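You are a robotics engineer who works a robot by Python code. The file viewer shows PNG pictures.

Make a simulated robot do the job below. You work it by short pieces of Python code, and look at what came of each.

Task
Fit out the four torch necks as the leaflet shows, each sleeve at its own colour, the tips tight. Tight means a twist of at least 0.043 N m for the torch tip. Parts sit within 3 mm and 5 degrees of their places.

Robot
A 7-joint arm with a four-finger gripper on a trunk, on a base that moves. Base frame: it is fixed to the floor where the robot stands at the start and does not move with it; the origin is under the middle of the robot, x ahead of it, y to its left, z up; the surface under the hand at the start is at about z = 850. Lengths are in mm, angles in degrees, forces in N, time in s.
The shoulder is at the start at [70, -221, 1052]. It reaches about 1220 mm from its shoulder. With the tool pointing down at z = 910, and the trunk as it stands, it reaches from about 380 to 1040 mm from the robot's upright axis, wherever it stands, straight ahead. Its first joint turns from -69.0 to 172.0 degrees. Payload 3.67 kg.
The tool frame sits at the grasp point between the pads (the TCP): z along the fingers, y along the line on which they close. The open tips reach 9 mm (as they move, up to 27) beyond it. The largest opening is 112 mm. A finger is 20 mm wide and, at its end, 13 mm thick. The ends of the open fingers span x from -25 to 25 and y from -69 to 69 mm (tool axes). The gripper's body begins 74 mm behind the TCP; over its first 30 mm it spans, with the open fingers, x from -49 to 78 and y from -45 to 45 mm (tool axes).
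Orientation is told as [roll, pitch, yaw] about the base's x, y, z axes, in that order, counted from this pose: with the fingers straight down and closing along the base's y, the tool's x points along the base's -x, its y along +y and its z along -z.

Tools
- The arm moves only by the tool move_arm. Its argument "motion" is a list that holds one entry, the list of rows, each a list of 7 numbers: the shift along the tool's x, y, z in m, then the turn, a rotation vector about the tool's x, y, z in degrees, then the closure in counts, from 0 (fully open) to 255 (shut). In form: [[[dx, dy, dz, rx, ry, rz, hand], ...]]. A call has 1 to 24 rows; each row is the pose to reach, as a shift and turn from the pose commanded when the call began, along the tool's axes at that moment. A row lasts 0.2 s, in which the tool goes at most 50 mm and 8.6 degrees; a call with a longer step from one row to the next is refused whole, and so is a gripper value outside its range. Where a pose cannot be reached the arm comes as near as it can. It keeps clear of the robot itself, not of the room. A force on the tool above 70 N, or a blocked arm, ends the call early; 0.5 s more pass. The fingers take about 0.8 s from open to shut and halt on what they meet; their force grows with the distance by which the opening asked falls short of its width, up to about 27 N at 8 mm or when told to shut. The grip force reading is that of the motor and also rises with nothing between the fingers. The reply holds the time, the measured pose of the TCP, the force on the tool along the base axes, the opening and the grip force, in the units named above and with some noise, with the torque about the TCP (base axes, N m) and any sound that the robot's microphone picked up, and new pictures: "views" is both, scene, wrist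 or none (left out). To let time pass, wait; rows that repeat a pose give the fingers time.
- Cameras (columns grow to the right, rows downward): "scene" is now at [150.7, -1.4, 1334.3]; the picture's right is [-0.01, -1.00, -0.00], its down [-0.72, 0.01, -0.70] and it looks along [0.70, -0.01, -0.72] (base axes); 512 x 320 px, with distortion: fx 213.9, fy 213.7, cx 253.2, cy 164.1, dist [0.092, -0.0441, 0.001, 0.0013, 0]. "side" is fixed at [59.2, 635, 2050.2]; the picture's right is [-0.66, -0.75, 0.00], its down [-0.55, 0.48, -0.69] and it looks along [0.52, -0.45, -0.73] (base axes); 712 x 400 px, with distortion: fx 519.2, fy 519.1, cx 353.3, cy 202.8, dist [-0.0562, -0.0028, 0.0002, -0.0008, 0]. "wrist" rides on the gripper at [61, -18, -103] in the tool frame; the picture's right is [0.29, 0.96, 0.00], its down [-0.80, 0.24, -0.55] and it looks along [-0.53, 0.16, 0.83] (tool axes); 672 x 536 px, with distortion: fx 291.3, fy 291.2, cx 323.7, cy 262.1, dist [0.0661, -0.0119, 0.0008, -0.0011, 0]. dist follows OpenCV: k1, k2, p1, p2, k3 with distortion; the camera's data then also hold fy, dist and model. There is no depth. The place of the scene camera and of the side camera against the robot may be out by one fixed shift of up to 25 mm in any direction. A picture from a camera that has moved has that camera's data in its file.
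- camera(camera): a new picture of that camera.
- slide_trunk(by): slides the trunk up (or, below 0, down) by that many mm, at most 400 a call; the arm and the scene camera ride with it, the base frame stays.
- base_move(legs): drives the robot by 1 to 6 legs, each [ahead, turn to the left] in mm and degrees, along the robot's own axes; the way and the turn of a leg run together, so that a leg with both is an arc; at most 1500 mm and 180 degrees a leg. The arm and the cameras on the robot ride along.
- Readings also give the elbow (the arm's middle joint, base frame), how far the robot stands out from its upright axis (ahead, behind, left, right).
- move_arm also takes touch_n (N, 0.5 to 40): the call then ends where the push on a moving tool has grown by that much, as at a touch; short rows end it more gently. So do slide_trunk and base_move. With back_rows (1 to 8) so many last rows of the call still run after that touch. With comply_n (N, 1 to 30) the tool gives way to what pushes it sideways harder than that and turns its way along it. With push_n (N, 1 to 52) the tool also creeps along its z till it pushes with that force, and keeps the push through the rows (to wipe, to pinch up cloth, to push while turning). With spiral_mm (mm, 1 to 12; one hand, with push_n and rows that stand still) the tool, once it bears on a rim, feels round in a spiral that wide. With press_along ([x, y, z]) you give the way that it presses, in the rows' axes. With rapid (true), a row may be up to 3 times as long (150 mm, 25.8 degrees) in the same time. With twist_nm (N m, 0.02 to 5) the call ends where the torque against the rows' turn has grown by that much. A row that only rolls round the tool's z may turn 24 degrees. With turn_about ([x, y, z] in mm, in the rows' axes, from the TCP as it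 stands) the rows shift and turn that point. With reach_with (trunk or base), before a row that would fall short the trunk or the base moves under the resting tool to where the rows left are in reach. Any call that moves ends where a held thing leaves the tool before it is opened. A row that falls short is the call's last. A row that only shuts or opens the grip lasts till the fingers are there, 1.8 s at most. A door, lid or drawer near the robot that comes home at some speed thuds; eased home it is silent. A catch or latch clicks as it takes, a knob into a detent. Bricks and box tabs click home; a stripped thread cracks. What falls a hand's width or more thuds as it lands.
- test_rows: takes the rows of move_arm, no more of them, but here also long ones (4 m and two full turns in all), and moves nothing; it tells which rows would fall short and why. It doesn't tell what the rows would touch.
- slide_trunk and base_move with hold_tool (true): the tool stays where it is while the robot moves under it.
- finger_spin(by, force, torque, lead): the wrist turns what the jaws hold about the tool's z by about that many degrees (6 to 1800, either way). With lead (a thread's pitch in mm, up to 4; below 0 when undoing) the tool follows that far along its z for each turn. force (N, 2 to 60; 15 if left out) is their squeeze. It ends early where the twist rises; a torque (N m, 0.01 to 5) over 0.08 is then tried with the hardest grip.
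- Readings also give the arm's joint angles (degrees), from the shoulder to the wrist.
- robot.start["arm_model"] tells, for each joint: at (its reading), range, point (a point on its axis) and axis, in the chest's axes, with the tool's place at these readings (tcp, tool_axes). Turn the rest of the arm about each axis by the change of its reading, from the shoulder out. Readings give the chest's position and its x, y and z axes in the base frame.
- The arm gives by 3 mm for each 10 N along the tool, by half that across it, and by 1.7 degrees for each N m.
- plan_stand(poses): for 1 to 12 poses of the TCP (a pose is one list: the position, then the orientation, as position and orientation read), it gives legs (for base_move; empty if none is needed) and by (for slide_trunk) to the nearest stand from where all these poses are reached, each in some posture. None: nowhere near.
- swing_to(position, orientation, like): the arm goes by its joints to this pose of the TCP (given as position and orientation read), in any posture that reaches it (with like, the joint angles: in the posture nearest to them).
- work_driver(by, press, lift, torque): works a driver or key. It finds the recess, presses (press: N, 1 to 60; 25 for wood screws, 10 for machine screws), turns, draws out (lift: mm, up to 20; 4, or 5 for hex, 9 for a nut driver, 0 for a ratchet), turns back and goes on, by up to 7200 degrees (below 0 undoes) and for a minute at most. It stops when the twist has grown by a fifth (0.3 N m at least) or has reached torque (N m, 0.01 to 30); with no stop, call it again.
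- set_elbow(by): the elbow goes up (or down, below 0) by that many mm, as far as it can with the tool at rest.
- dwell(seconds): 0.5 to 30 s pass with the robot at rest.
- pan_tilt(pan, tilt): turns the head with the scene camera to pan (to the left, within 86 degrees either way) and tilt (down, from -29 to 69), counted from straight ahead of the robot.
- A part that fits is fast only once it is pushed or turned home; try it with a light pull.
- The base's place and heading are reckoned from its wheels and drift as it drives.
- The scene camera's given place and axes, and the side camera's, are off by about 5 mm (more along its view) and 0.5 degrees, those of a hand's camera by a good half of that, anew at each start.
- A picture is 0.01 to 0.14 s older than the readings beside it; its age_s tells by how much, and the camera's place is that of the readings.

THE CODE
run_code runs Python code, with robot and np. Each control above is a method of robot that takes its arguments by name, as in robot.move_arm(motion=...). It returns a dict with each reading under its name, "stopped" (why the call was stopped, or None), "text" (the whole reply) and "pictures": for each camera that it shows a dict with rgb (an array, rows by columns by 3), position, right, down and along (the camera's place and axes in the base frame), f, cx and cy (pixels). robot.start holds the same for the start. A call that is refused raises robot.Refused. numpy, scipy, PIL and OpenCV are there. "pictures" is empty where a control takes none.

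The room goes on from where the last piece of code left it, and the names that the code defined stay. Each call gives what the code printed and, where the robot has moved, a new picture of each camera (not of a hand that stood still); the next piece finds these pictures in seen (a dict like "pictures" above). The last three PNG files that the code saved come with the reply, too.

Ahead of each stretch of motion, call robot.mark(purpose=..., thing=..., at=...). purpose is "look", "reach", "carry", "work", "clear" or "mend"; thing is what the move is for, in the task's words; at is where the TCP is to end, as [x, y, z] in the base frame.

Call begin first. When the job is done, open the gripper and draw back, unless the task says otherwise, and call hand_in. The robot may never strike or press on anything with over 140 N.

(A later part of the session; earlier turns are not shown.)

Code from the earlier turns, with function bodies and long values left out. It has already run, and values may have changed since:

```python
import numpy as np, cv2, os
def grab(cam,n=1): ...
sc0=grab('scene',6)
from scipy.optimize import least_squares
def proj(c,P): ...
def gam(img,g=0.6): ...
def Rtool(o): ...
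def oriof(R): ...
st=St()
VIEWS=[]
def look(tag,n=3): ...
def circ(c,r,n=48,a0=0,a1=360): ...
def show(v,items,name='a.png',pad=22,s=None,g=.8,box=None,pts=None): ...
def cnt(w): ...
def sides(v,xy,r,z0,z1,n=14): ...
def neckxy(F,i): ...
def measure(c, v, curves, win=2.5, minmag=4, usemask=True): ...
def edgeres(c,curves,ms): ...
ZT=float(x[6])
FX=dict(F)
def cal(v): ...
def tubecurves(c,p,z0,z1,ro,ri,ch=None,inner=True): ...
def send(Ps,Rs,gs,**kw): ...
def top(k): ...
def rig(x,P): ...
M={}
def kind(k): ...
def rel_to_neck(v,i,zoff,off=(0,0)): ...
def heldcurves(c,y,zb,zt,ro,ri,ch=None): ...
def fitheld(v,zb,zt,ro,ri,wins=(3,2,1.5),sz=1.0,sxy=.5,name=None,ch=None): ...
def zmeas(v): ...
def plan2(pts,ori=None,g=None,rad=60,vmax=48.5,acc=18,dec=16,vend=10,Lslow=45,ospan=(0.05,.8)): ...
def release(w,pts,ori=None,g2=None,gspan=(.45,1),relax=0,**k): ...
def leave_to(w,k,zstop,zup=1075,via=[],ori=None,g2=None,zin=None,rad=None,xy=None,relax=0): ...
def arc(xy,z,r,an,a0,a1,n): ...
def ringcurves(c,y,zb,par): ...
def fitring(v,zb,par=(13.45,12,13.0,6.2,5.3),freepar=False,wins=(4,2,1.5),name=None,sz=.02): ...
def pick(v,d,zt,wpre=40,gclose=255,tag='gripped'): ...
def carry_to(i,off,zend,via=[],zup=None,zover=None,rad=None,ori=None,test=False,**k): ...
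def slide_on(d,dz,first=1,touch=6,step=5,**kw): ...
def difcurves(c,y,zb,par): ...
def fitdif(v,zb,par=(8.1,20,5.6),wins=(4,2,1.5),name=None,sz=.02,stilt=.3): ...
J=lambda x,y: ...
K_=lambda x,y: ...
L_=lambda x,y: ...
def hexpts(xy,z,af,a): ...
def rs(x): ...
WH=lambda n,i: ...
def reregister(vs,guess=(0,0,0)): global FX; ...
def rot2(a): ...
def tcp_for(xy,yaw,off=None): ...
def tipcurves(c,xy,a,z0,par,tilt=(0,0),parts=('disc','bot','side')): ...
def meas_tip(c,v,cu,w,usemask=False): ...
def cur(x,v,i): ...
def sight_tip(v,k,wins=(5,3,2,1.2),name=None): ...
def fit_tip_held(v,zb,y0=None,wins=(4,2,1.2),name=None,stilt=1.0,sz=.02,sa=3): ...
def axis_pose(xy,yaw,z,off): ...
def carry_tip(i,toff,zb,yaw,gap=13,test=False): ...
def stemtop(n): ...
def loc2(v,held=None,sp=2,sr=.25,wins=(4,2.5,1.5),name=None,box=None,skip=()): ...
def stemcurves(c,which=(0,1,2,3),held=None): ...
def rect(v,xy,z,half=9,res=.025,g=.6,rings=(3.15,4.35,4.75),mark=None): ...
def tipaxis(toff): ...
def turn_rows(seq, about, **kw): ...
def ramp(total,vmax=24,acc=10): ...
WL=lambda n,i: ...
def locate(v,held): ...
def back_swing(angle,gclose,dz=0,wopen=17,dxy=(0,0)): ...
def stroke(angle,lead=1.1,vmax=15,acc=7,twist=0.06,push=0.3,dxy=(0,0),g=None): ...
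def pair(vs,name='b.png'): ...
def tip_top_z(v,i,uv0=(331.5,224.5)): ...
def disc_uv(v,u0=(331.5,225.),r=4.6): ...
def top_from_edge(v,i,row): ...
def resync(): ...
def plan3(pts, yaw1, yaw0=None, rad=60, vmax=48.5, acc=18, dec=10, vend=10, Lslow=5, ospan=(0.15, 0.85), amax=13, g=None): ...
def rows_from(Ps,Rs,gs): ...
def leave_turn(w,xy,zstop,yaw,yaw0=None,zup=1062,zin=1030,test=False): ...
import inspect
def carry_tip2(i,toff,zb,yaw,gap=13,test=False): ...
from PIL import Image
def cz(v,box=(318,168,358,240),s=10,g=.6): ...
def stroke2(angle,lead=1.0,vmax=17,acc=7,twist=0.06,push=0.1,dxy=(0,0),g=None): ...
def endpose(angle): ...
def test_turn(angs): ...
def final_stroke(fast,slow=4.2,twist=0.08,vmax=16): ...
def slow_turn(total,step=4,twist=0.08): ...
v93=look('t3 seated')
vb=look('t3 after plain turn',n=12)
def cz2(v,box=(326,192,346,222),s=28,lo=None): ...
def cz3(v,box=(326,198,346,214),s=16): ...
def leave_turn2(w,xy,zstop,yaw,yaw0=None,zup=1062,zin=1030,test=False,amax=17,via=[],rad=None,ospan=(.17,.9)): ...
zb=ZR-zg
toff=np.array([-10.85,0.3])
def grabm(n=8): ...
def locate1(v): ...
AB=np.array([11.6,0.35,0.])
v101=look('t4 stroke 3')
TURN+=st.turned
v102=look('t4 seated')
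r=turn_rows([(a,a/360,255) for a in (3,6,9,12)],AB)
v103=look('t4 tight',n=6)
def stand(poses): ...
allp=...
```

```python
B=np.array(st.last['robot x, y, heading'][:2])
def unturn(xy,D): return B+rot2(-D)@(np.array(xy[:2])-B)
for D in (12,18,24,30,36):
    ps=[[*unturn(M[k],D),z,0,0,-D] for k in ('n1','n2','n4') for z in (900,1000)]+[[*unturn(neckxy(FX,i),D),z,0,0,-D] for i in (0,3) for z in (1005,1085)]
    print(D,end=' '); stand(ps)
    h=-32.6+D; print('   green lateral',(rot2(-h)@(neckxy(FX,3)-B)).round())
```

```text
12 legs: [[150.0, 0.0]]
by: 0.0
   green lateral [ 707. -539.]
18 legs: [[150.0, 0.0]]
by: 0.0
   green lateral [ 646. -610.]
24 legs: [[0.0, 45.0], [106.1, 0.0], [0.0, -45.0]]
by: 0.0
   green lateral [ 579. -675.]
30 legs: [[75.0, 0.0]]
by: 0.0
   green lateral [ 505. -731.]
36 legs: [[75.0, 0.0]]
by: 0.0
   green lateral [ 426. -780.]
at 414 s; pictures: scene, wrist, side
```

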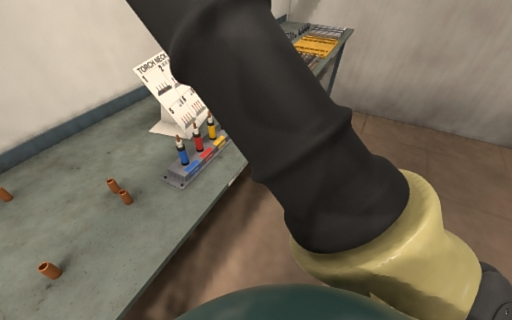

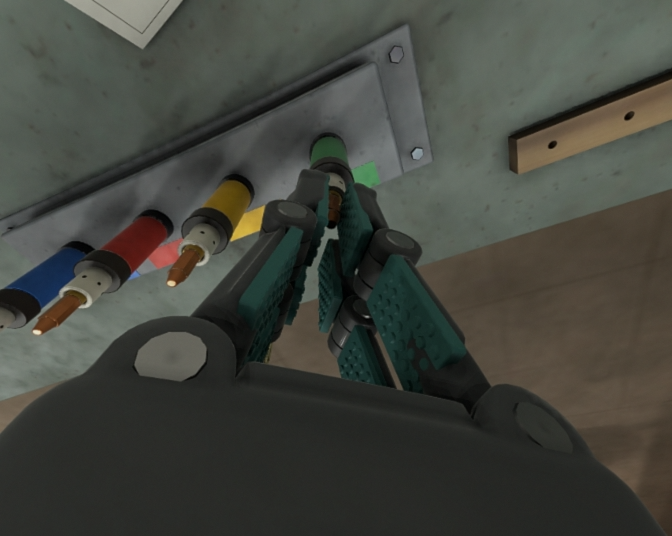

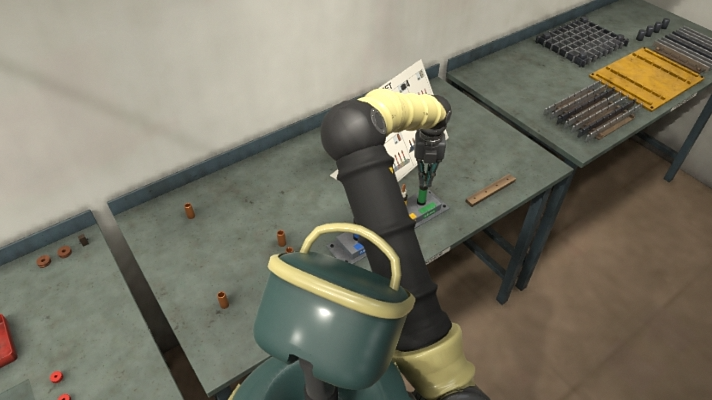

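```python
def test_path(pts_yaws,y0):
    rows=[]
    for (x,y_,z,yw) in pts_yaws:
        s=st.R.T@(np.array([x,y_,z])-st.P)/1000; rows.append([float(a) for a in s]+[0.,0.,float(-(yw-y0)),100.])
    t=robot.test_rows(motion=[rows])['text']; return t
y0=oriof(st.R)[2]-360
for D in (0,12,18,24,30,36,40):
    pts=[(*st.P[:2],1075,y0),(740,-120,1075,y0+70),(760,0,1075,y0+140),(*unturn(M['n2'],D),1075,-D),(*unturn(M['n4'],D),1020,-D),(*unturn(M['n4'],D),960,-D),(*unturn(M['n4'],D),900,-D),
         (*unturn(M['n4'],D),1000,-D),(*unturn(M['n1'],D),1000,-D),(*unturn(M['n1'],D),900,-D)]
    print(D,test_path(pts,y0)[:330])
for k,v in enumerate(VIEWS[:60]): print(k,v['tag'],v['pos'],v['stand'],end=' | ')
```

```text
0 every row is in reach
12 every row is in reach
18 every row is in reach
24 every row is in reach
30 every row is in reach
36 every row is in reach
40 every row is in reach
0 start [ 575.2 -457.3 1197.3] 0 | 1 pass necks [ 689.3 -150.7 1121.3] 0 | 2 above blue [690.5  89.5 974.3] 0 | 3 blue gripped [690.5  89.2 906.5] 0 | 4 blue over neck [ 772.1   -0.4 1050.7] 0 | 5 blue over tube [ 772.7    1.4 1012.6] 0 | 6 blue seated [772.1   0.6 951.2] 0 | 7 before drive [ 597.8 -219.4 1109.7] 0 | 8 after drive [ 876.2  356.  1200.2] 1 | 9 above red [1252.   433.1  973.7] 1 | 10 red gripped [1252.7  433.3  906.1] 1 | 11 red over neck [ 750.9  -75.  1051.5] 1 | 12 red seated [ 758.1  -75.9 1004.6] 1 | 13 red seated [758.2 -76.8 951.4] 1 | 14 above yellow [1252.9  299.6  972.7] 1 | 15 yellow gripped [1249.7  298.7  907.6] 1 | 16 yellow over tube [ 748.1 -157.7 1012.1] 1 | 17 yellow seated [ 748.9 -155.5  958.5] 1 | 18 yellow seated [ 747.7 -154.8  953. ] 1 | 19 above green [1215.7   25.   975.8] 1 | 20 green gripped [1217.6   27.1  907.2] 1 | 21 green over tube [ 738.6 -235.  1015.7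] 1 | 22 green seated [ 740.9 -236.4  954. ] 1 | 23 above k4 [ 715.9 -451.8  930.9] 1 | 24 at k4 [ 724.5 -437.5  884.7] 1 | 25 k4 gripped [ 721.8 -442.5  879.2] 1 | 26 k4 over neck [ 741.  -235.8 1063.3] 1 | 27 k4 above stem [ 743.5 -236.2 1016.1] 1 | 28 k4 seated [ 742.1 -235.2  979.2] 1 | 29 above k3 [668.4  18.4 933.6] 1 | 30 gripped [670.4  19.2 879.1] 1 | 31 k3 above stem [ 769.1    2.7 1016.2] 1 | 32 k3 seated [765.9   3.5 979.8] 1 | 33 above k2 [1005.3  180.1  934. ] 1 | 34 gripped [1009.3  174.1  879.7] 1 | 35 k2 above stem [ 758.1  -77.3 1018.6] 1 | 36 k2 seated [758.8 -75.9 979. ] 1 | 37 above k1 [1117.9  179.2  933.3] 1 | 38 gripped [1118.3  179.5  879.2] 1 | 39 k1 above stem [ 751.  -155.9 1017.3] 1 | 40 k1 seated [ 751.1 -156.5  979. ] 1 | 41 above w3 [863.7 -63.9 938.8] 1 | 42 gripped [865.4 -61.3 881.7] 1 | 43 w3 above stem [ 748.6 -156.3 1020.3] 1 | 44 w3 seated [ 750.5 -157.1 1013.6] 1 | 45 w3 seated [ 749.3 -156.5  992.1] 1 | 46 above w2 [1123.7  337.4  943.5] 1 | 47 gripped [1125.8  335.8  881.1] 1 | 48 w2 above stem [ 764.3    2.2 1021.1] 1 | 49 w2 seated [766.3   4.7 992.8] 1 | 50 above w1 [1197.7  420.2  939.9] 1 | 51 gripped [1198.1  419.9  882.4] 1 | 52 w1 above stem [ 757.7  -76.6 1020.8] 1 | 53 w1 seated [757.7 -75.5 994.5] 1 | 54 before turn [ 756.6  -77.3 1075.7] 1 | 55 after turn [ 748.8  -82.8 1075.7] 2 | 56 above w4 [ 728.  -383.9  939.3] 2 | 57 gripped [ 726.4 -383.8  880.1] 2 | 58 w4 above stem [ 734.7 -241.6 1018.7] 2 | 59 w4 seated [ 733.7 -241.9  991.5] 2 |
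at 414 s; pictures: scene, wrist, side
```

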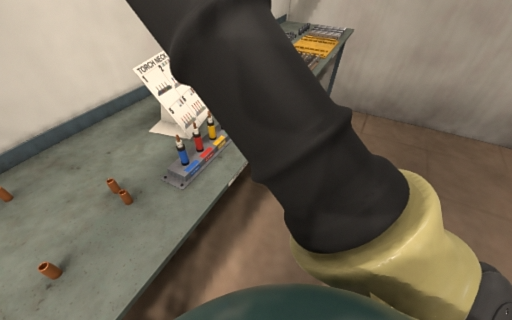

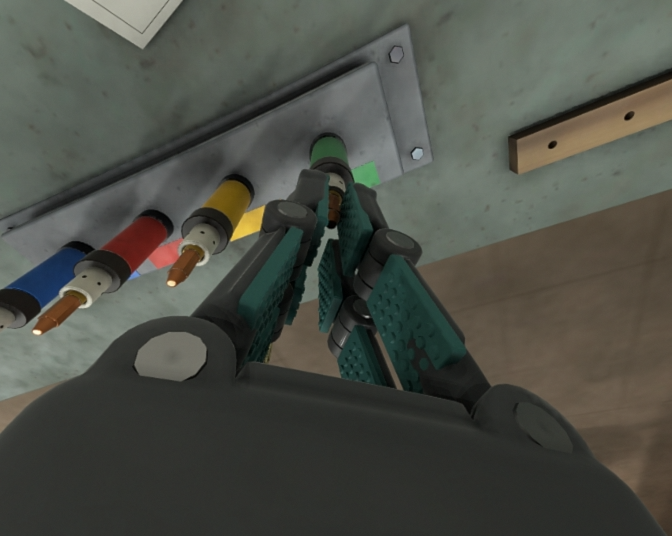

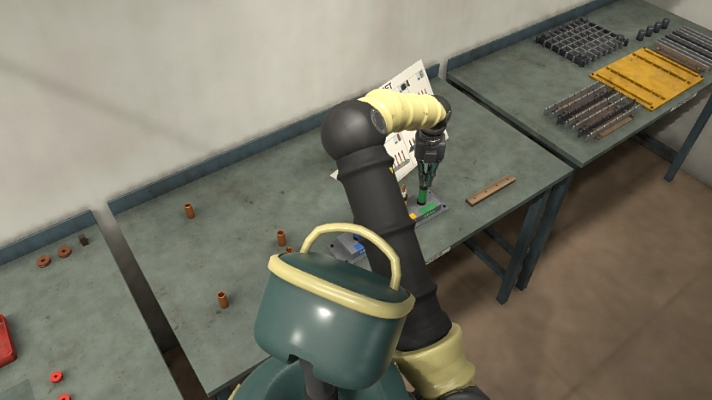

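```python
u=(M['n4'][:2]-np.array([202,288.])); u/=np.linalg.norm(u)
for e in (0,10,20,30,45):
    q=M['n4'][:2]+e*u
    pts=[(*st.P[:2],1075,y0),(740,-120,1075,y0+70),(760,0,1075,y0+140),(*M['n2'][:2],1075,0),(*q,1020,0),(*q,960,0),(*q,900,0)]
    print(e,test_path(pts,y0)[:260])
```

```text
0 every row is in reach
10 would fall short: row 5, 6 (row 5: joint 2 at its end (1 is at the shoulder); short by 9.0 mm and 0.0 degrees; no clear posture reaches the last pose from here; it does with the base 100.0 mm ahead and 0.0 to the left; it does with the tool turned by [21.0, -2
20 would fall short: row 5, 6, 7 (row 5: joint 2 at its end (1 is at the shoulder); short by 20.0 mm and 0.0 degrees; no clear posture reaches the last pose from here; it does with the base 100.0 mm ahead and 0.0 to the left; it does with the tool turned by [0.0,
30 would fall short: row 5, 6, 7 (row 5: joint 2 at its end (1 is at the shoulder); short by 32.0 mm and 0.0 degrees; no clear posture reaches the last pose from here; it does with the base 200.0 mm ahead and 0.0 to the left; it does with the tool turned by [0.0,
45 would fall short: row 5, 6, 7 (row 5: joint 2 at its end (1 is at the shoulder); short by 44.0 mm and 0.0 degrees; no clear posture reaches the last pose from here; it does with the base 200.0 mm ahead and 0.0 to the left; it does with the tool turned by [0.0,
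at 414 s; pictures: scene, wrist, side
```

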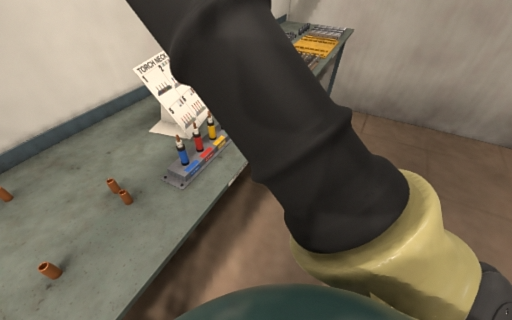

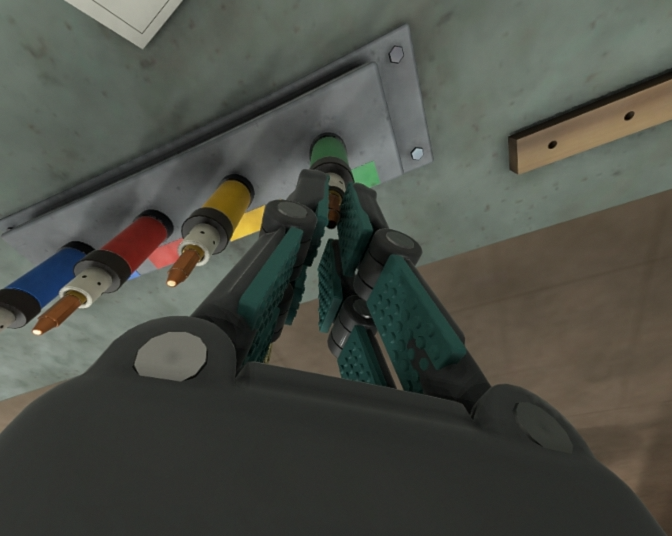

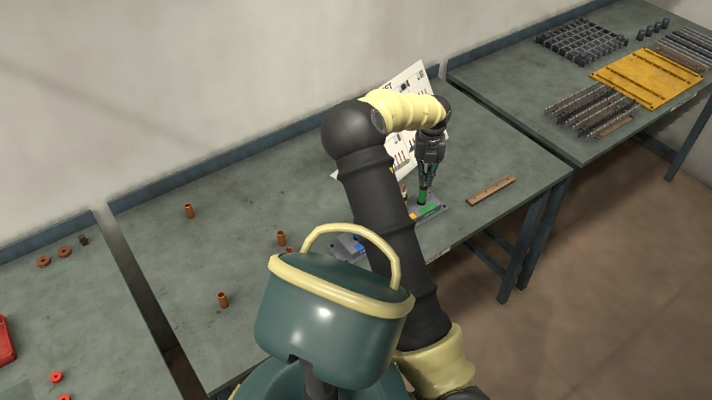

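```python
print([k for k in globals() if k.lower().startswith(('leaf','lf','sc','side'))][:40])
ims=[cv2.resize(VIEWS[k]['rgb'],None,fx=.6,fy=.6,interpolation=cv2.INTER_AREA) for k in (0,1,7,8,19,41,26,54)]
Image.fromarray(np.vstack([np.hstack(ims[:4]),np.hstack(ims[4:])])).save('a.png')
import os; print([f for f in os.listdir('.') if f.endswith('.png')], os.getcwd())
```

```text
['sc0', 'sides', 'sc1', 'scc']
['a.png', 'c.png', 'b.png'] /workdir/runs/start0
at 414 s; pictures: a.png
```

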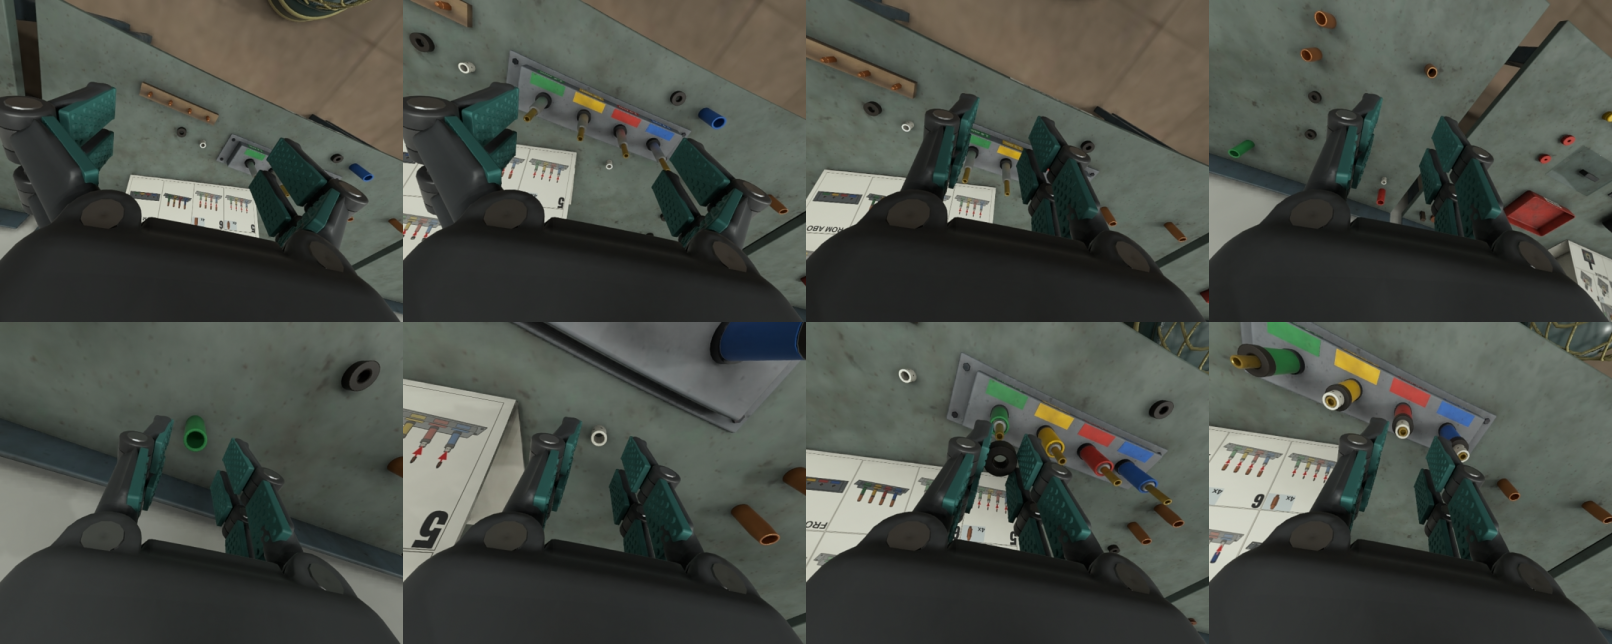

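```python
a=cv2.resize(VIEWS[54]['rgb'][170:400,0:230][::-1,::-1],None,fx=4,fy=4,interpolation=cv2.INTER_CUBIC)
b=cv2.resize(VIEWS[26]['rgb'][200:430,40:270][::-1,::-1],None,fx=4,fy=4,interpolation=cv2.INTER_CUBIC)
Image.fromarray(np.hstack([a,b])).save('a.png')
s=grab('side',12); Image.fromarray(cv2.resize(s['rgb'][50:210,325:460],None,fx=6,fy=6,interpolation=cv2.INTER_CUBIC)).save('b.png')
print(type(sc0), sc0.keys() if hasattr(sc0,'keys') else '')
Image.fromarray(cv2.resize(sc0['rgb'],None,fx=3,fy=3,interpolation=cv2.INTER_CUBIC)).save('c.png')
```

```text
<class 'dict'> dict_keys(['position', 'right', 'down', 'along', 'f', 'cx', 'cy', 'fy', 'dist', 'model', 'age_s', 'rgb'])
at 414 s; pictures: a.png, b.png, c.png
```

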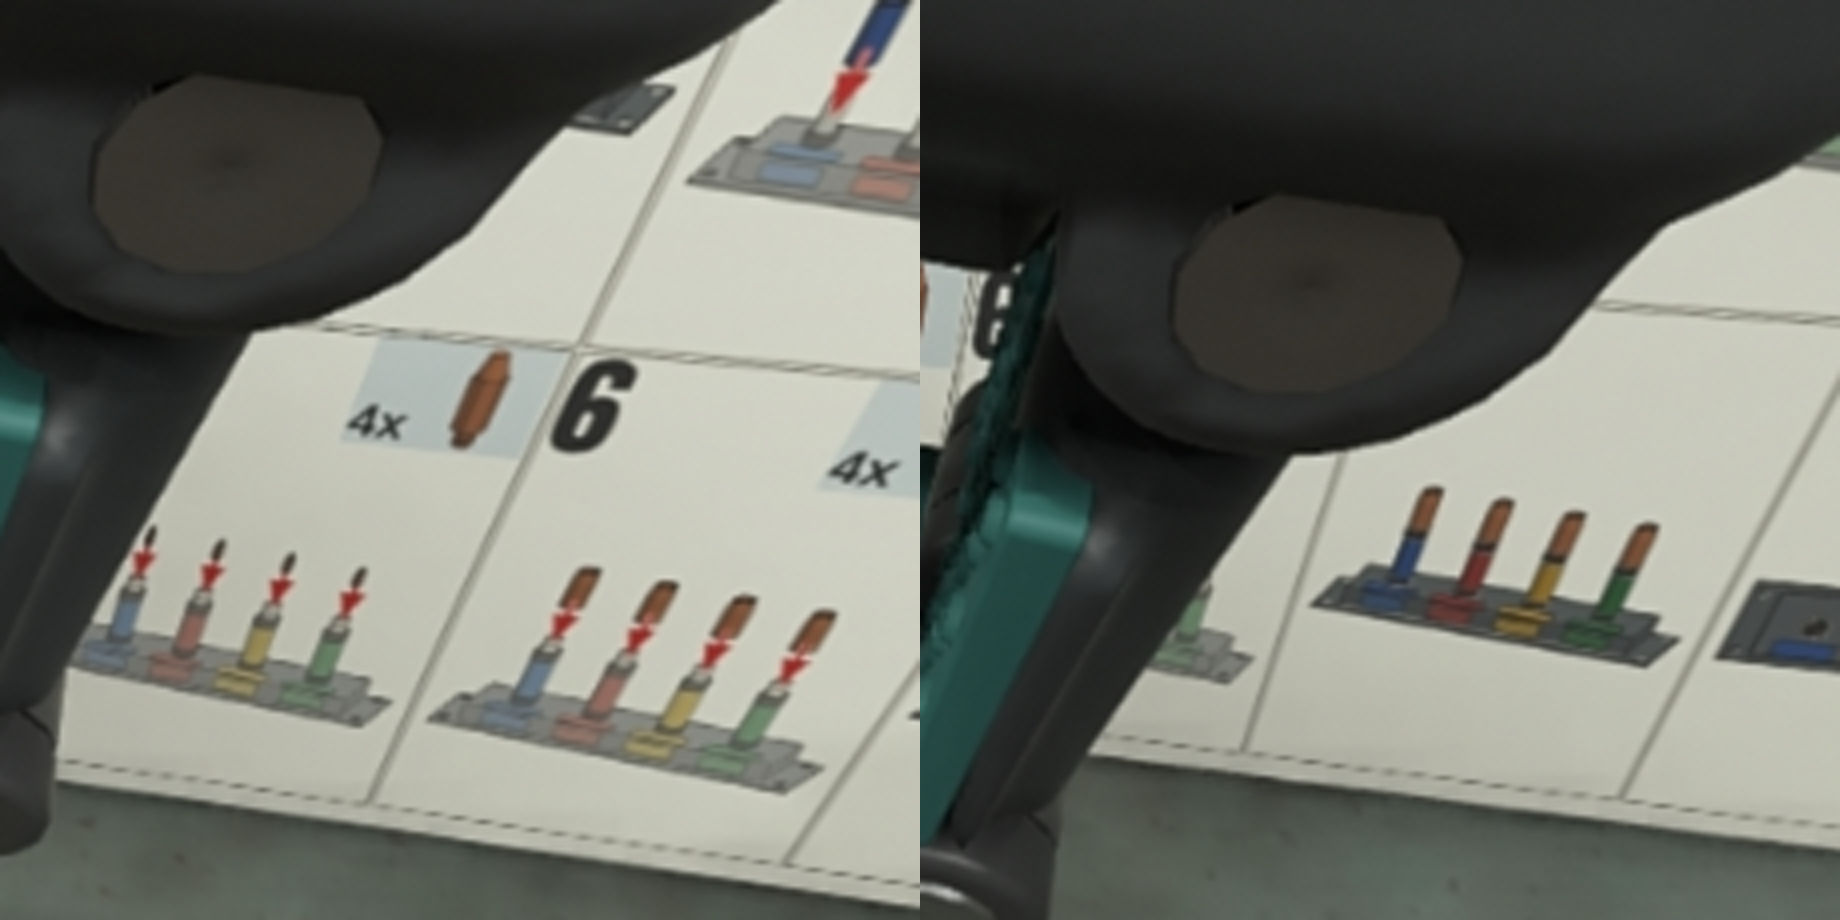

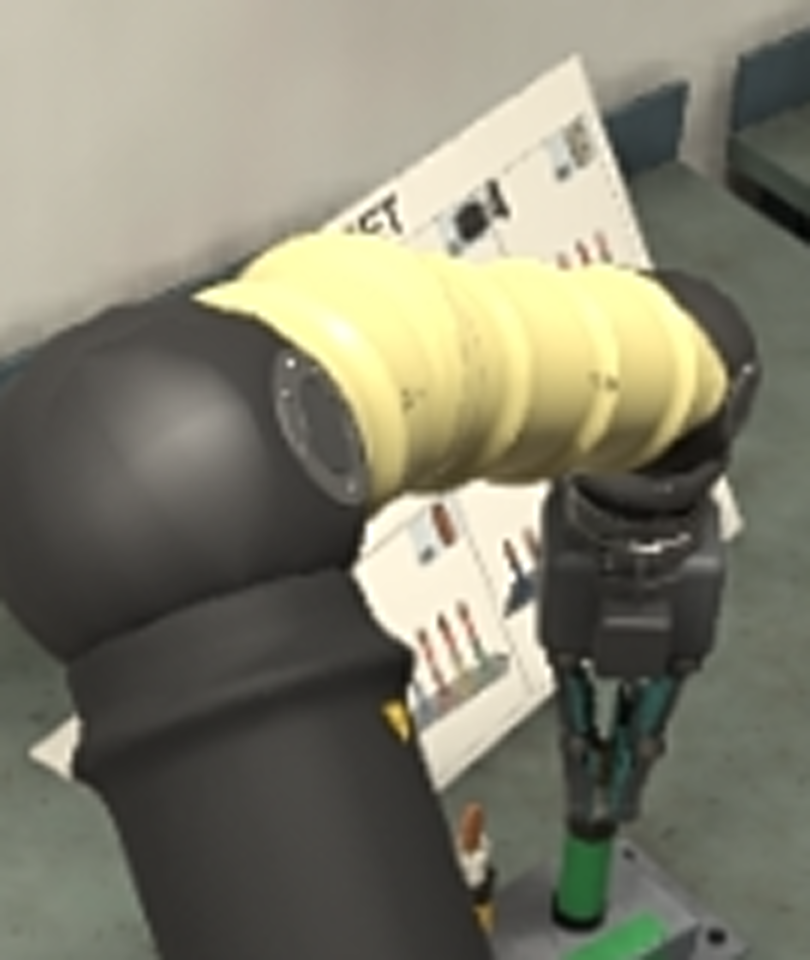

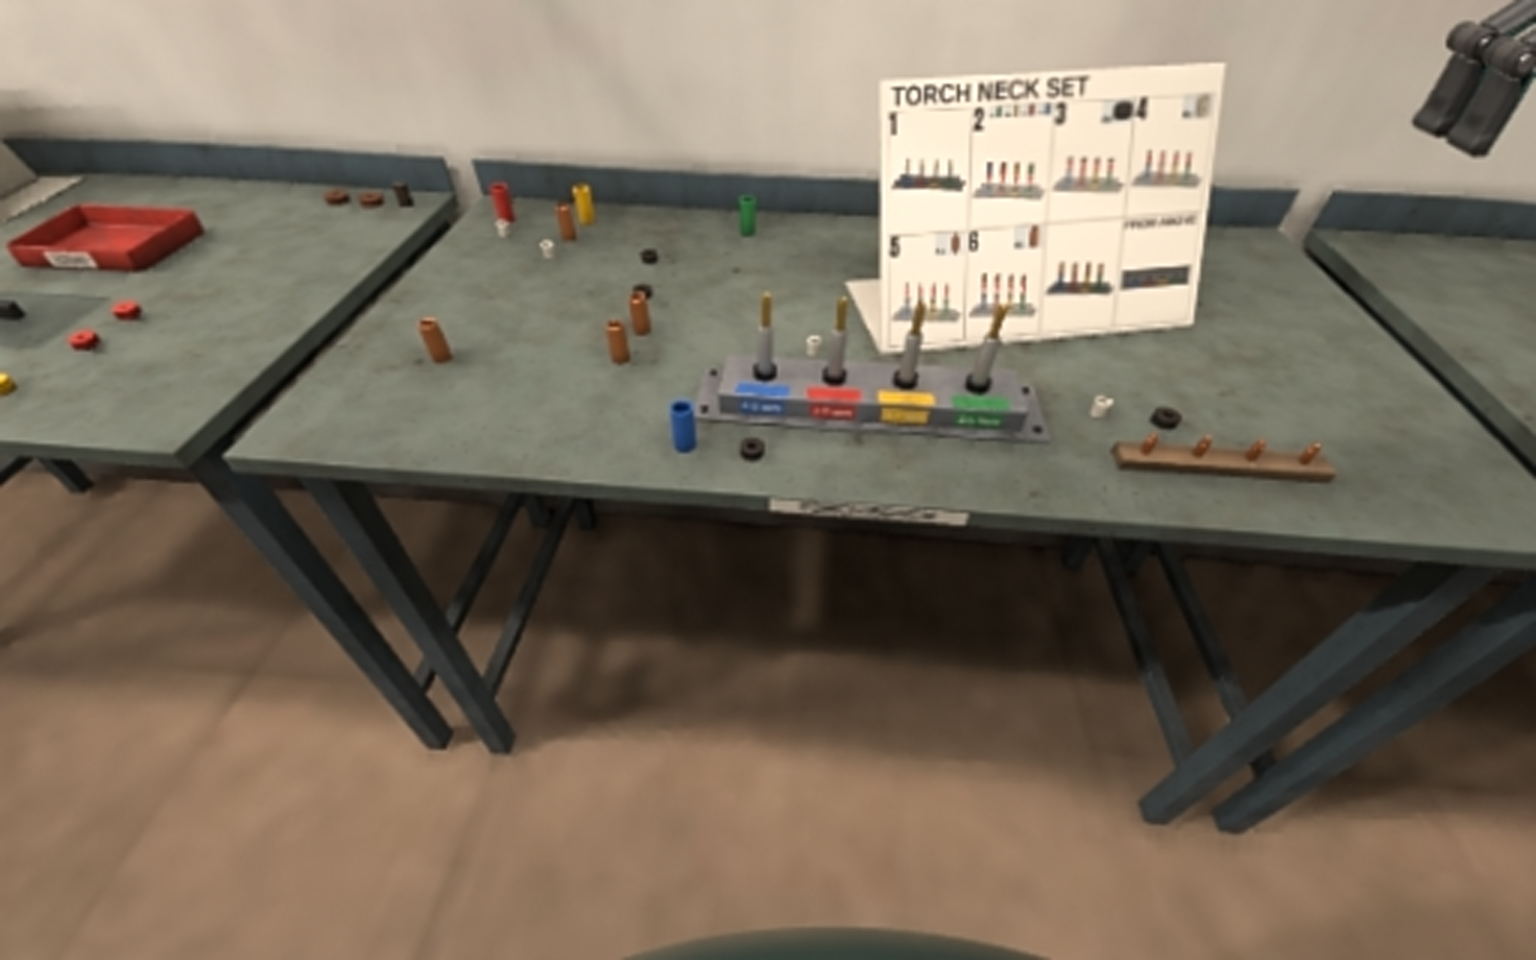

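```python
D=20; Q=unturn(M['n2']+np.array([2,0]),D); print(Q)
Ps,Rs,gs=plan3([(st.P[0],st.P[1],1068),(Q[0],Q[1],1068)],-D,oriof(st.R)[2]-360,rad=[20],acc=12,dec=12,vend=10,Lslow=0,ospan=(.2,1),g=cnt(24),amax=18)
n=len(Ps); gs=[cnt(24) if k<6 else cnt(44) for k in range(n)]
Ps=[st.P.copy()]+Ps; Rs=[st.R]+Rs; gs=[cnt(24)]+gs
print(np.c_[np.array(Ps),[oriof(R)[2] for R in Rs]].round(1))
t=robot.test_rows(motion=[rows_from(Ps,Rs,gs)])['text']; print(t); assert t.startswith('every') and len(Ps)<=24
robot.mark(purpose='clear',thing='torch tip',at=[float(Q[0]),float(Q[1]),1068.])
r=send(Ps,Rs,gs,rapid=True)
v104=look('before turn 2')
```

```text
[695.     2.39]
[[ 724.7 -232.  1013.2  133.8]
 [ 724.7 -232.  1017.7  133.8]
 [ 724.7 -232.  1025.4  133.8]
 [ 724.7 -232.  1036.1  133.8]
 [ 724.7 -231.9 1049.8  137.4]
 [ 723.9 -225.2 1064.6  148. ]
 [ 721.4 -206.1 1068.   160.5]
 [ 718.5 -183.3 1068.   174.6]
 [ 715.5 -159.  1068.  -170. ]
 [ 712.4 -134.7 1068.  -153.7]
 [ 709.3 -110.3 1068.  -136.8]
 [ 706.2  -86.2 1068.  -119.7]
 [ 703.5  -64.4 1068.  -102.6]
 [ 701.1  -45.7 1068.   -85.9]
 [ 699.1  -30.  1068.   -69.9]
 [ 697.5  -17.3 1068.   -55. ]
 [ 696.3   -7.7 1068.   -41.5]
 [ 695.4   -1.1 1068.   -29.7]
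 [ 695.     2.4 1068.   -20. ]]
every row is in reach
t 419.4 pos [694.5, -0.6, 1068.6] ori [0.0, -0.1, -19.7] F [-0.2, -1.0, -0.2] T [-0.01, 0.03, 0.0] w 43.3 ff 0.0 stop None
   cmd [ 695.      2.39 1068.  ] [  0.   0. -20.] q [157.1, 14.1, 13.7, 115.9, -25.2, -46.8, 12.3] elbow [325.1, 64.1, 1594.5]
   >> joints allow a turn about the tool's z of: [130.0, -220.0]
at 419 s; pictures: scene, wrist, side
```

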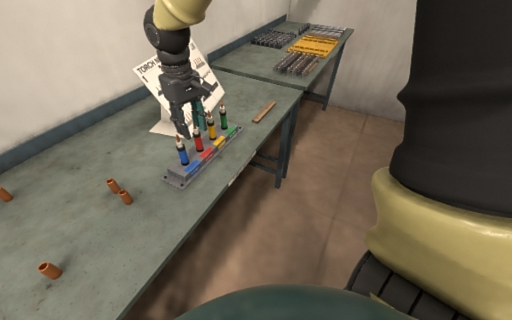

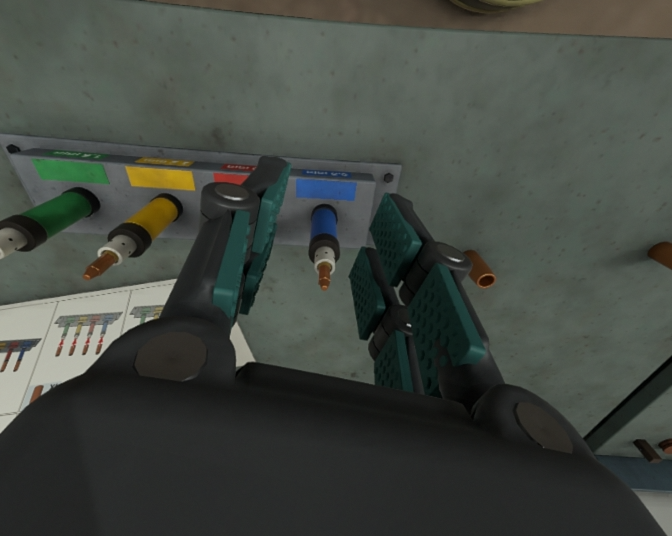

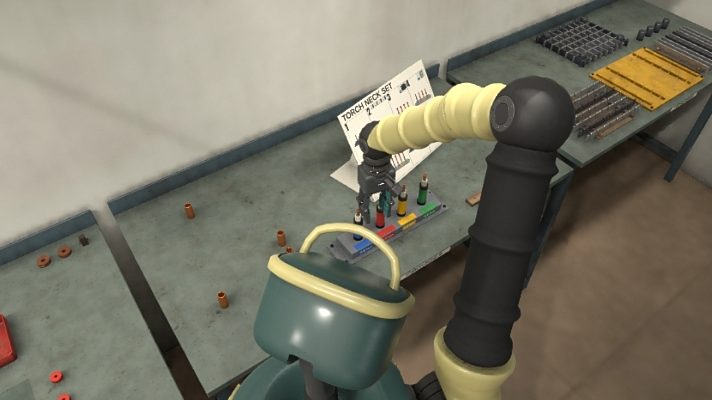

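```python
robot.mark(purpose='reach',thing='nozzle',at=[float(M['n2'][0]),float(M['n2'][1]),1068.])
r=robot.base_move(legs=[[0,20]]); st.last=r; print(r['text'])
st.P=np.array(r['position'],float); st.R=Rtool(r['orientation']); st.stand+=1
v105=look('after turn 2',n=5)
```

```text
t: 421.1
position: [846.4, 184.9, 1066.8]
orientation: [-0.1, -0.1, 0.7]
force: [-0.3, 0.2, 0.1]
ft_torque: [-0.04, 0.02, 0.01]
grip_width: 43.3
finger_force: 0.0
joint angles: [157.1, 14.0, 13.7, 116.0, -25.1, -46.7, 12.4]
elbow: [479.1, 119.0, 1592.6]
trunk travel left (down, up): [-588.0, 252.0]
robot x, y, heading: [255.6, 513.4, -12.3]
stands out: [712.0, 280.0, 300.0, 416.0]
chest position: [258.6, 511.4, 1139.9]
chest axes: [[0.9769, -0.2139, -0.0003], [0.2139, 0.9769, 0.0], [0.0003, -0.0001, 1.0]]
head pan, tilt: [-34.9, 45.0]
at 421 s; pictures: scene, wrist, side
```

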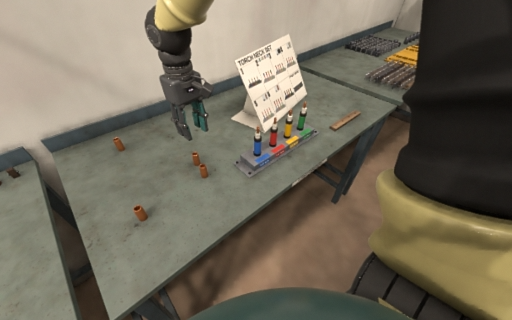

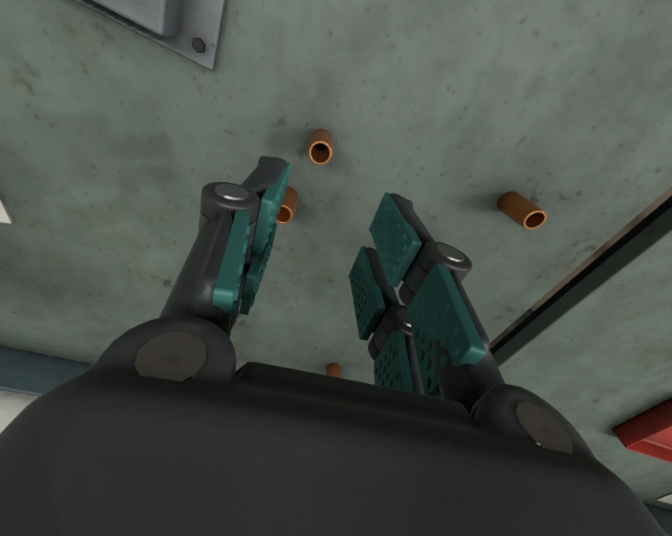

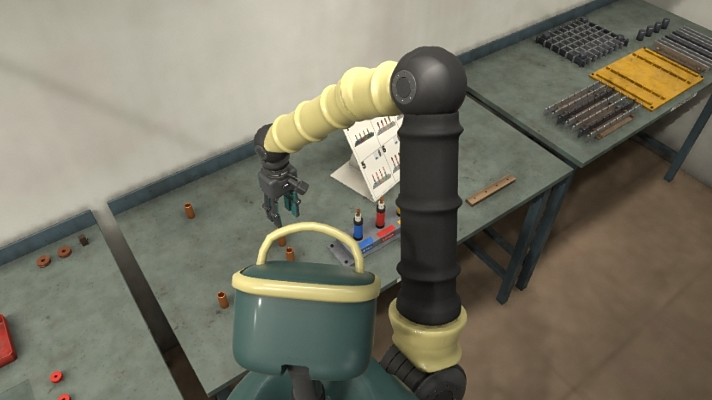

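```python
NZ=dict(H=49.,ro=11.5,rt=10.,ri=8.,hc=36.)
def nozcurves(c,xy,z0,N,parts=('to','ti','s','b'),lean=(0,0)):
    xy=np.array(xy[:2],float); dd=c['position'][:2]-xy; an=np.degrees(np.arctan2(dd[1],dd[0])); out=[]
    top=xy+np.array(lean)
    if 'to' in parts: out.append(('to',0,*arc(top,z0+N['H'],N['rt'],an,100,260,18),None))
    if 'ti' in parts:
        a,b=arc(top,z0+N['H'],N['ri'],an,-170,170,30); out.append(('ti',0,a,b,(1,.5,.2)))
    if 's' in parts:
        for a,b in sides(c,xy,N['ro'],z0+5,z0+N['hc']-2,10):
            sh=np.c_[np.outer((a[:,2]-z0)/N['H'],lean),np.zeros(len(a))]; out.append(('s',0,a+sh,b+sh,None))
    if 'b' in parts: out.append(('b',0,*arc(xy,z0+.3,N['ro'],an,-65,65,14),None))
    return out
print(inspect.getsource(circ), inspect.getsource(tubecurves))
locate1(v104)
def cc(v,box,s=8,g=.7): return cv2.resize(gam(v['rgb'],g)[box[1]:box[3],box[0]:box[2]],None,fx=s,fy=s,interpolation=cv2.INTER_CUBIC)
Image.fromarray(np.hstack([cc(v105,(295,115,345,175),10),cc(v105,(490,180,555,240),10),cc(v104,(455,240,505,300),10)])).save('a.png')
Image.fromarray(cc(VIEWS[41],(530,290,640,390),8)).save('b.png')
```

```text
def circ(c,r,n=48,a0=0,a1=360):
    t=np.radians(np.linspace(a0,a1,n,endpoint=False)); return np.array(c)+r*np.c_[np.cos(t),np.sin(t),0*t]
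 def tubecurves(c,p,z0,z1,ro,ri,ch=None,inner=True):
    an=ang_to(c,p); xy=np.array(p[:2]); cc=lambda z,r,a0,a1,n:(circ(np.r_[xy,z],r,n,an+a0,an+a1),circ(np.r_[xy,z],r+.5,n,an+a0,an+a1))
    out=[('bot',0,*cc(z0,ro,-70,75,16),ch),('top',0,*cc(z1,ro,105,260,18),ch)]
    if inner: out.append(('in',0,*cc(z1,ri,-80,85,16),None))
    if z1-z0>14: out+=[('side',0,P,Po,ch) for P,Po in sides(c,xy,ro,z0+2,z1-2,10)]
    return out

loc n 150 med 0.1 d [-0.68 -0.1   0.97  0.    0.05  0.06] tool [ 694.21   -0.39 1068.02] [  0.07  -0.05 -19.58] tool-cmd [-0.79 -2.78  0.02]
at 421 s; pictures: a.png, b.png
```

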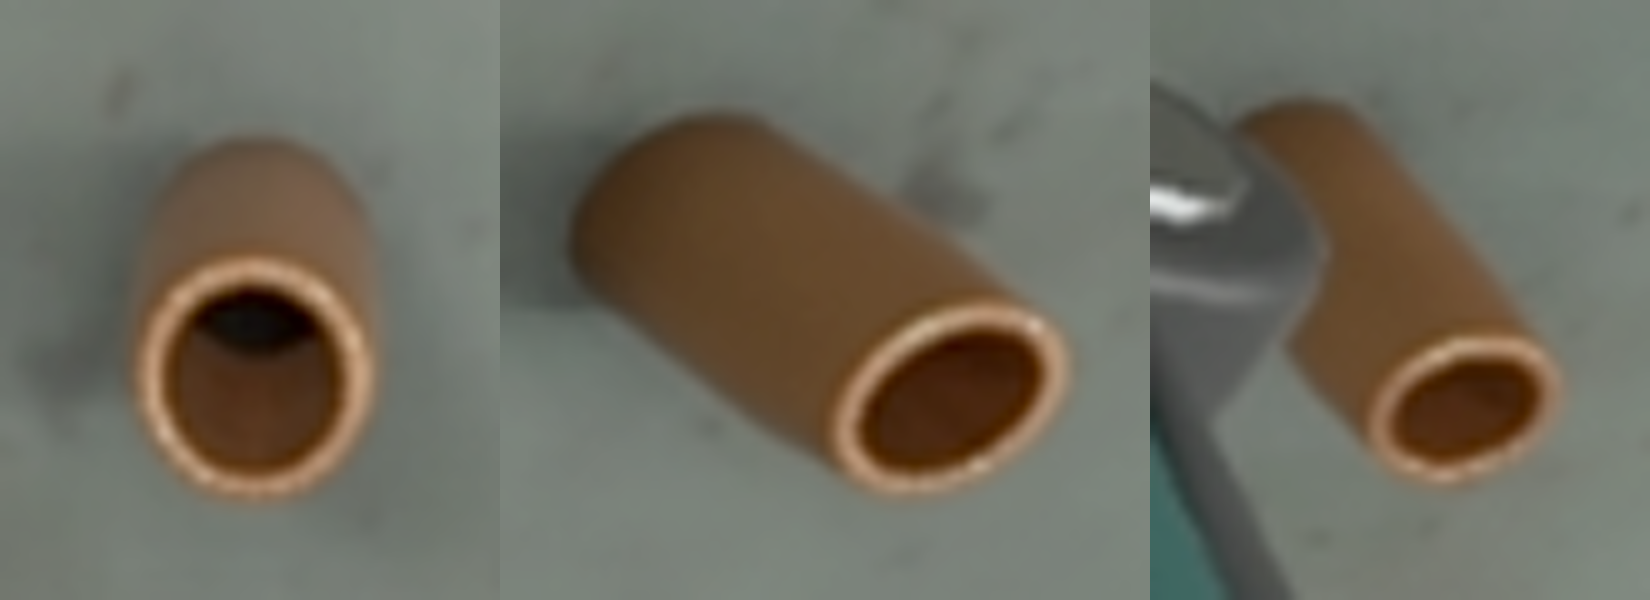

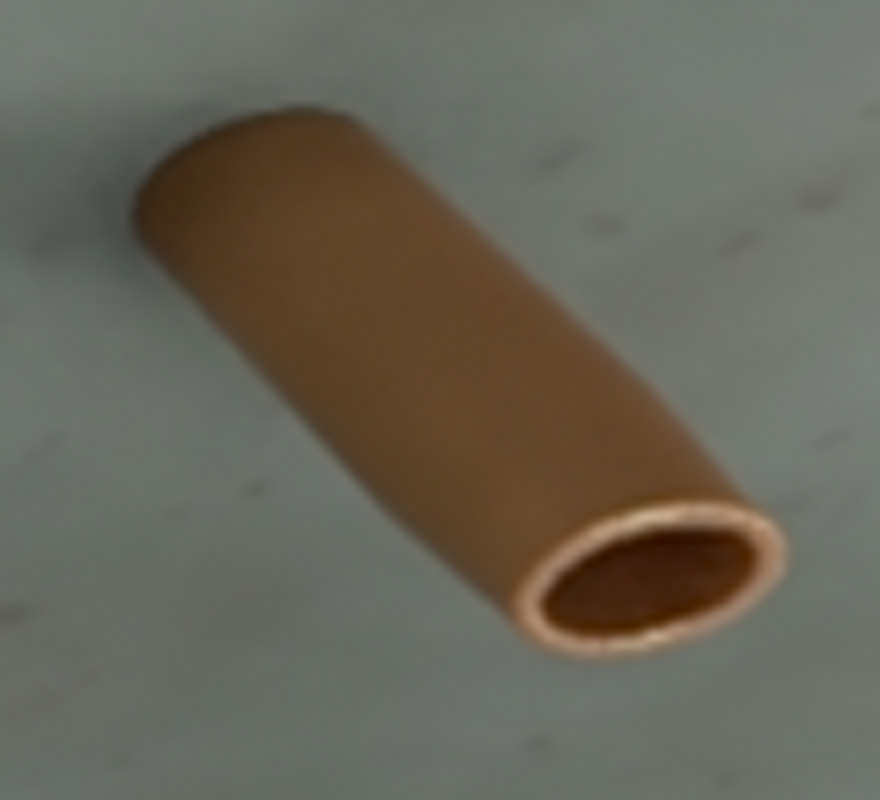

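```python
def backp(c,u,z):
    f=lambda q:proj(c,np.array([[q[0],q[1],z]]))[0]-np.array(u)
    dd=c['along']+c['right']*(u[0]-c['cx'])/c['f']+c['down']*(u[1]-c['cy'])/c['f']; q0=c['position']+dd*(z-c['position'][2])/dd[2]
    return least_squares(f,q0[:2]).x
def fitnoz(v,xy,N=None,free=(),wins=(3,2,1.2),z0=None,usemask=True,parts=('to','ti','s','b'),name=None):
    N=dict(N or NZ); c=cal(v); z0=ZT if z0 is None else z0; y=np.r_[xy[:2],[N[k] for k in free]]
    def cur(y): 
        n=dict(N); n.update(dict(zip(free,y[2:]))); return nozcurves(c,y[:2],z0,n,parts)
    for w in wins:
        ms=measure(c,v,cur(y),w,usemask=usemask,minmag=2)
        s=least_squares(lambda y:edgeres(c,cur(y),ms),y,loss='cauchy',f_scale=.3); y=s.x
    if name is not None: im=show(c,[q[2] for q in cur(y)],name or None,pts=np.concatenate([m[1] for m in ms if m]),pad=8); fitnoz.im=im
    print('noz',y.round(2),'n',len(s.fun),'med',round(float(np.median(np.abs(s.fun))),2)); return y
q=backp(cal(VIEWS[41]),(611.0,361.8),ZT+49); print(q)
y=fitnoz(VIEWS[41],q,free=('H','ro','rt','ri'),wins=(5,3,2,1.2),name='a.png')
q=backp(cal(v105),(534.6,219.4),ZT+49); y1=fitnoz(v105,q,free=('H','ro','rt','ri'),name='b.png')
q=backp(cal(v105),(320.1,152.2),ZT+49); y2=fitnoz(v105,q,free=('H','ro','rt','ri'),name='c.png')
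q=backp(cal(v104),(486.1,280.4),ZT+49); y2b=fitnoz(v104,q,free=('H','ro','rt','ri'))
```

```text
[917.9  169.34]
noz [917.45 167.05  50.43  11.78   8.07   8.11] n 82 med 0.19
noz [844.48 404.45  50.23  11.7    8.11   8.1 ] n 82 med 0.11
noz [845.7  182.89  48.74  11.95   8.23   8.23] n 76 med 0.07
numpy/_core/fromnumeric.py:3860: RuntimeWarning: Mean of empty slice.
  return _methods._mean(a, axis=axis, dtype=dtype,
numpy/_core/_methods.py:144: RuntimeWarning: invalid value encountered in scalar divide
  ret = ret.dtype.type(ret / rcount)
noz [845.66 179.34  49.    11.5   10.     8.  ] n 0 med nan
at 421 s; pictures: a.png, b.png, c.png
```

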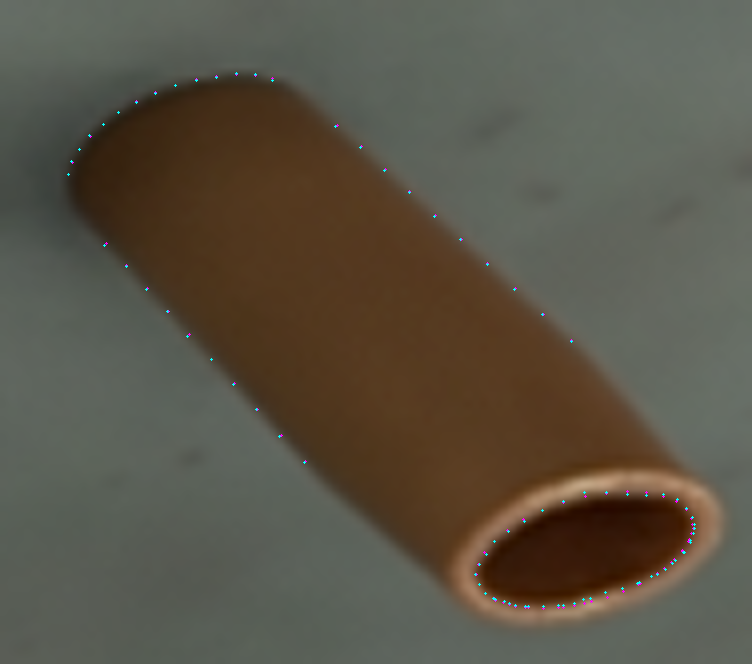

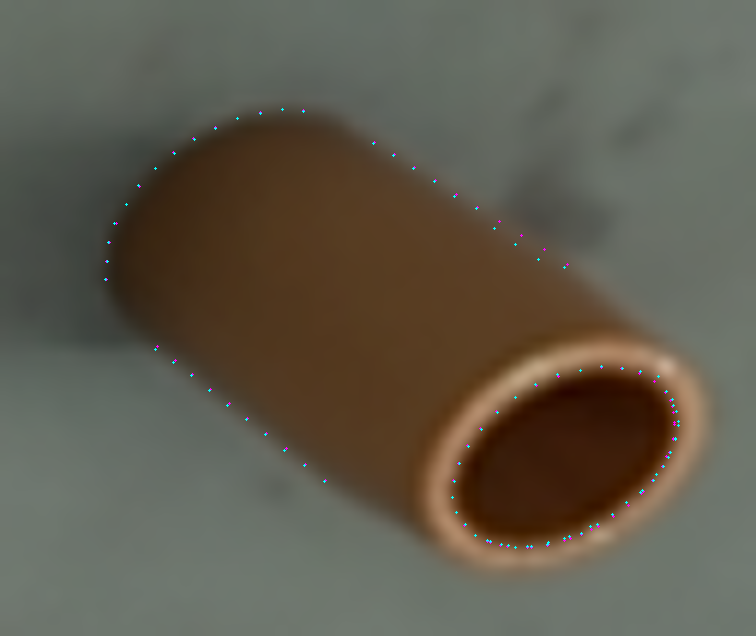

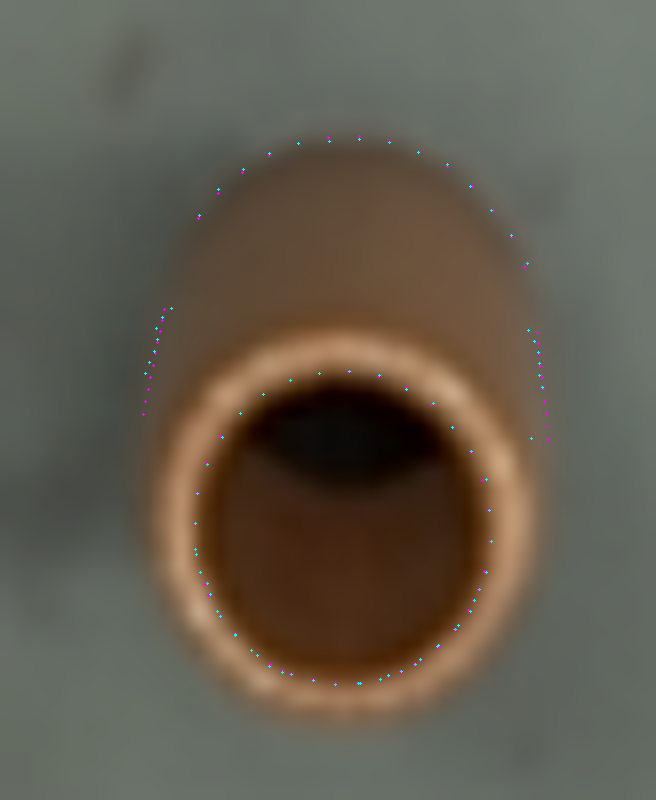

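```python
NZ.update(H=50.,ro=11.7,ri=8.1,rt=10.2); PN=('ti','s','b')
def blob(v,u0,r=6):
    x0,y0=int(u0[0]),int(u0[1]); g=v['rgb'][y0-r-2:y0+r+3,x0-r-2:x0+r+3].astype(float).mean(2)
    bg=np.median(np.r_[g[0],g[-1],g[:,0],g[:,-1]]); w=np.clip(bg-g-8,0,None); Y,X=np.mgrid[:g.shape[0],:g.shape[1]]
    w=w*(np.hypot(X-r-2,Y-r-2)<=r+1); return np.array([x0-r-2+(w*X).sum()/w.sum(),y0-r-2+(w*Y).sum()/w.sum()])
a_old=fitnoz(v104,(845,179),usemask=False,parts=('ti',)); a_new=fitnoz(v105,(845.7,182.9),parts=('ti',))
ub0,ub1=blob(v104,(388,177),5),blob(v105,(199,45),8); print(ub0,ub1)
b_old=backp(cal(v104),ub0,ZT+7); b_new=backp(cal(v105),ub1,ZT+7); print('bolt',b_old,b_new,b_new-b_old,'nozzle',a_new-a_old)
Image.fromarray(np.hstack([cc(v104,(370,155,410,195),12),cc(v105,(180,25,220,65),12)])).save('a.png')
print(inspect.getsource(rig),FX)
```

```text
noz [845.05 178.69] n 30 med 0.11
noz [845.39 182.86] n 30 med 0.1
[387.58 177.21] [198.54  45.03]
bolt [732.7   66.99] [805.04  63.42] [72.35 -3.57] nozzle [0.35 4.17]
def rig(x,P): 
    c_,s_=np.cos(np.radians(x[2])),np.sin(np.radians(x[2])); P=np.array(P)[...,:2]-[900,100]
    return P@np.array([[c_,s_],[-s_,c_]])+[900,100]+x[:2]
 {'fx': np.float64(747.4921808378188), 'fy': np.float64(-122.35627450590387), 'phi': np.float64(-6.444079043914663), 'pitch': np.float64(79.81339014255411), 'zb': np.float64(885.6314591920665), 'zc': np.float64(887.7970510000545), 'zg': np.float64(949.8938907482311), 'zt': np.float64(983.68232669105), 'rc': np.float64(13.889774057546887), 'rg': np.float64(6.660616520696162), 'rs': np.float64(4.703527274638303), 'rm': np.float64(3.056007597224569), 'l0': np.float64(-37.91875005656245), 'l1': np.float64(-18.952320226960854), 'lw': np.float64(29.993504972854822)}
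at 421 s; pictures: a.png
```

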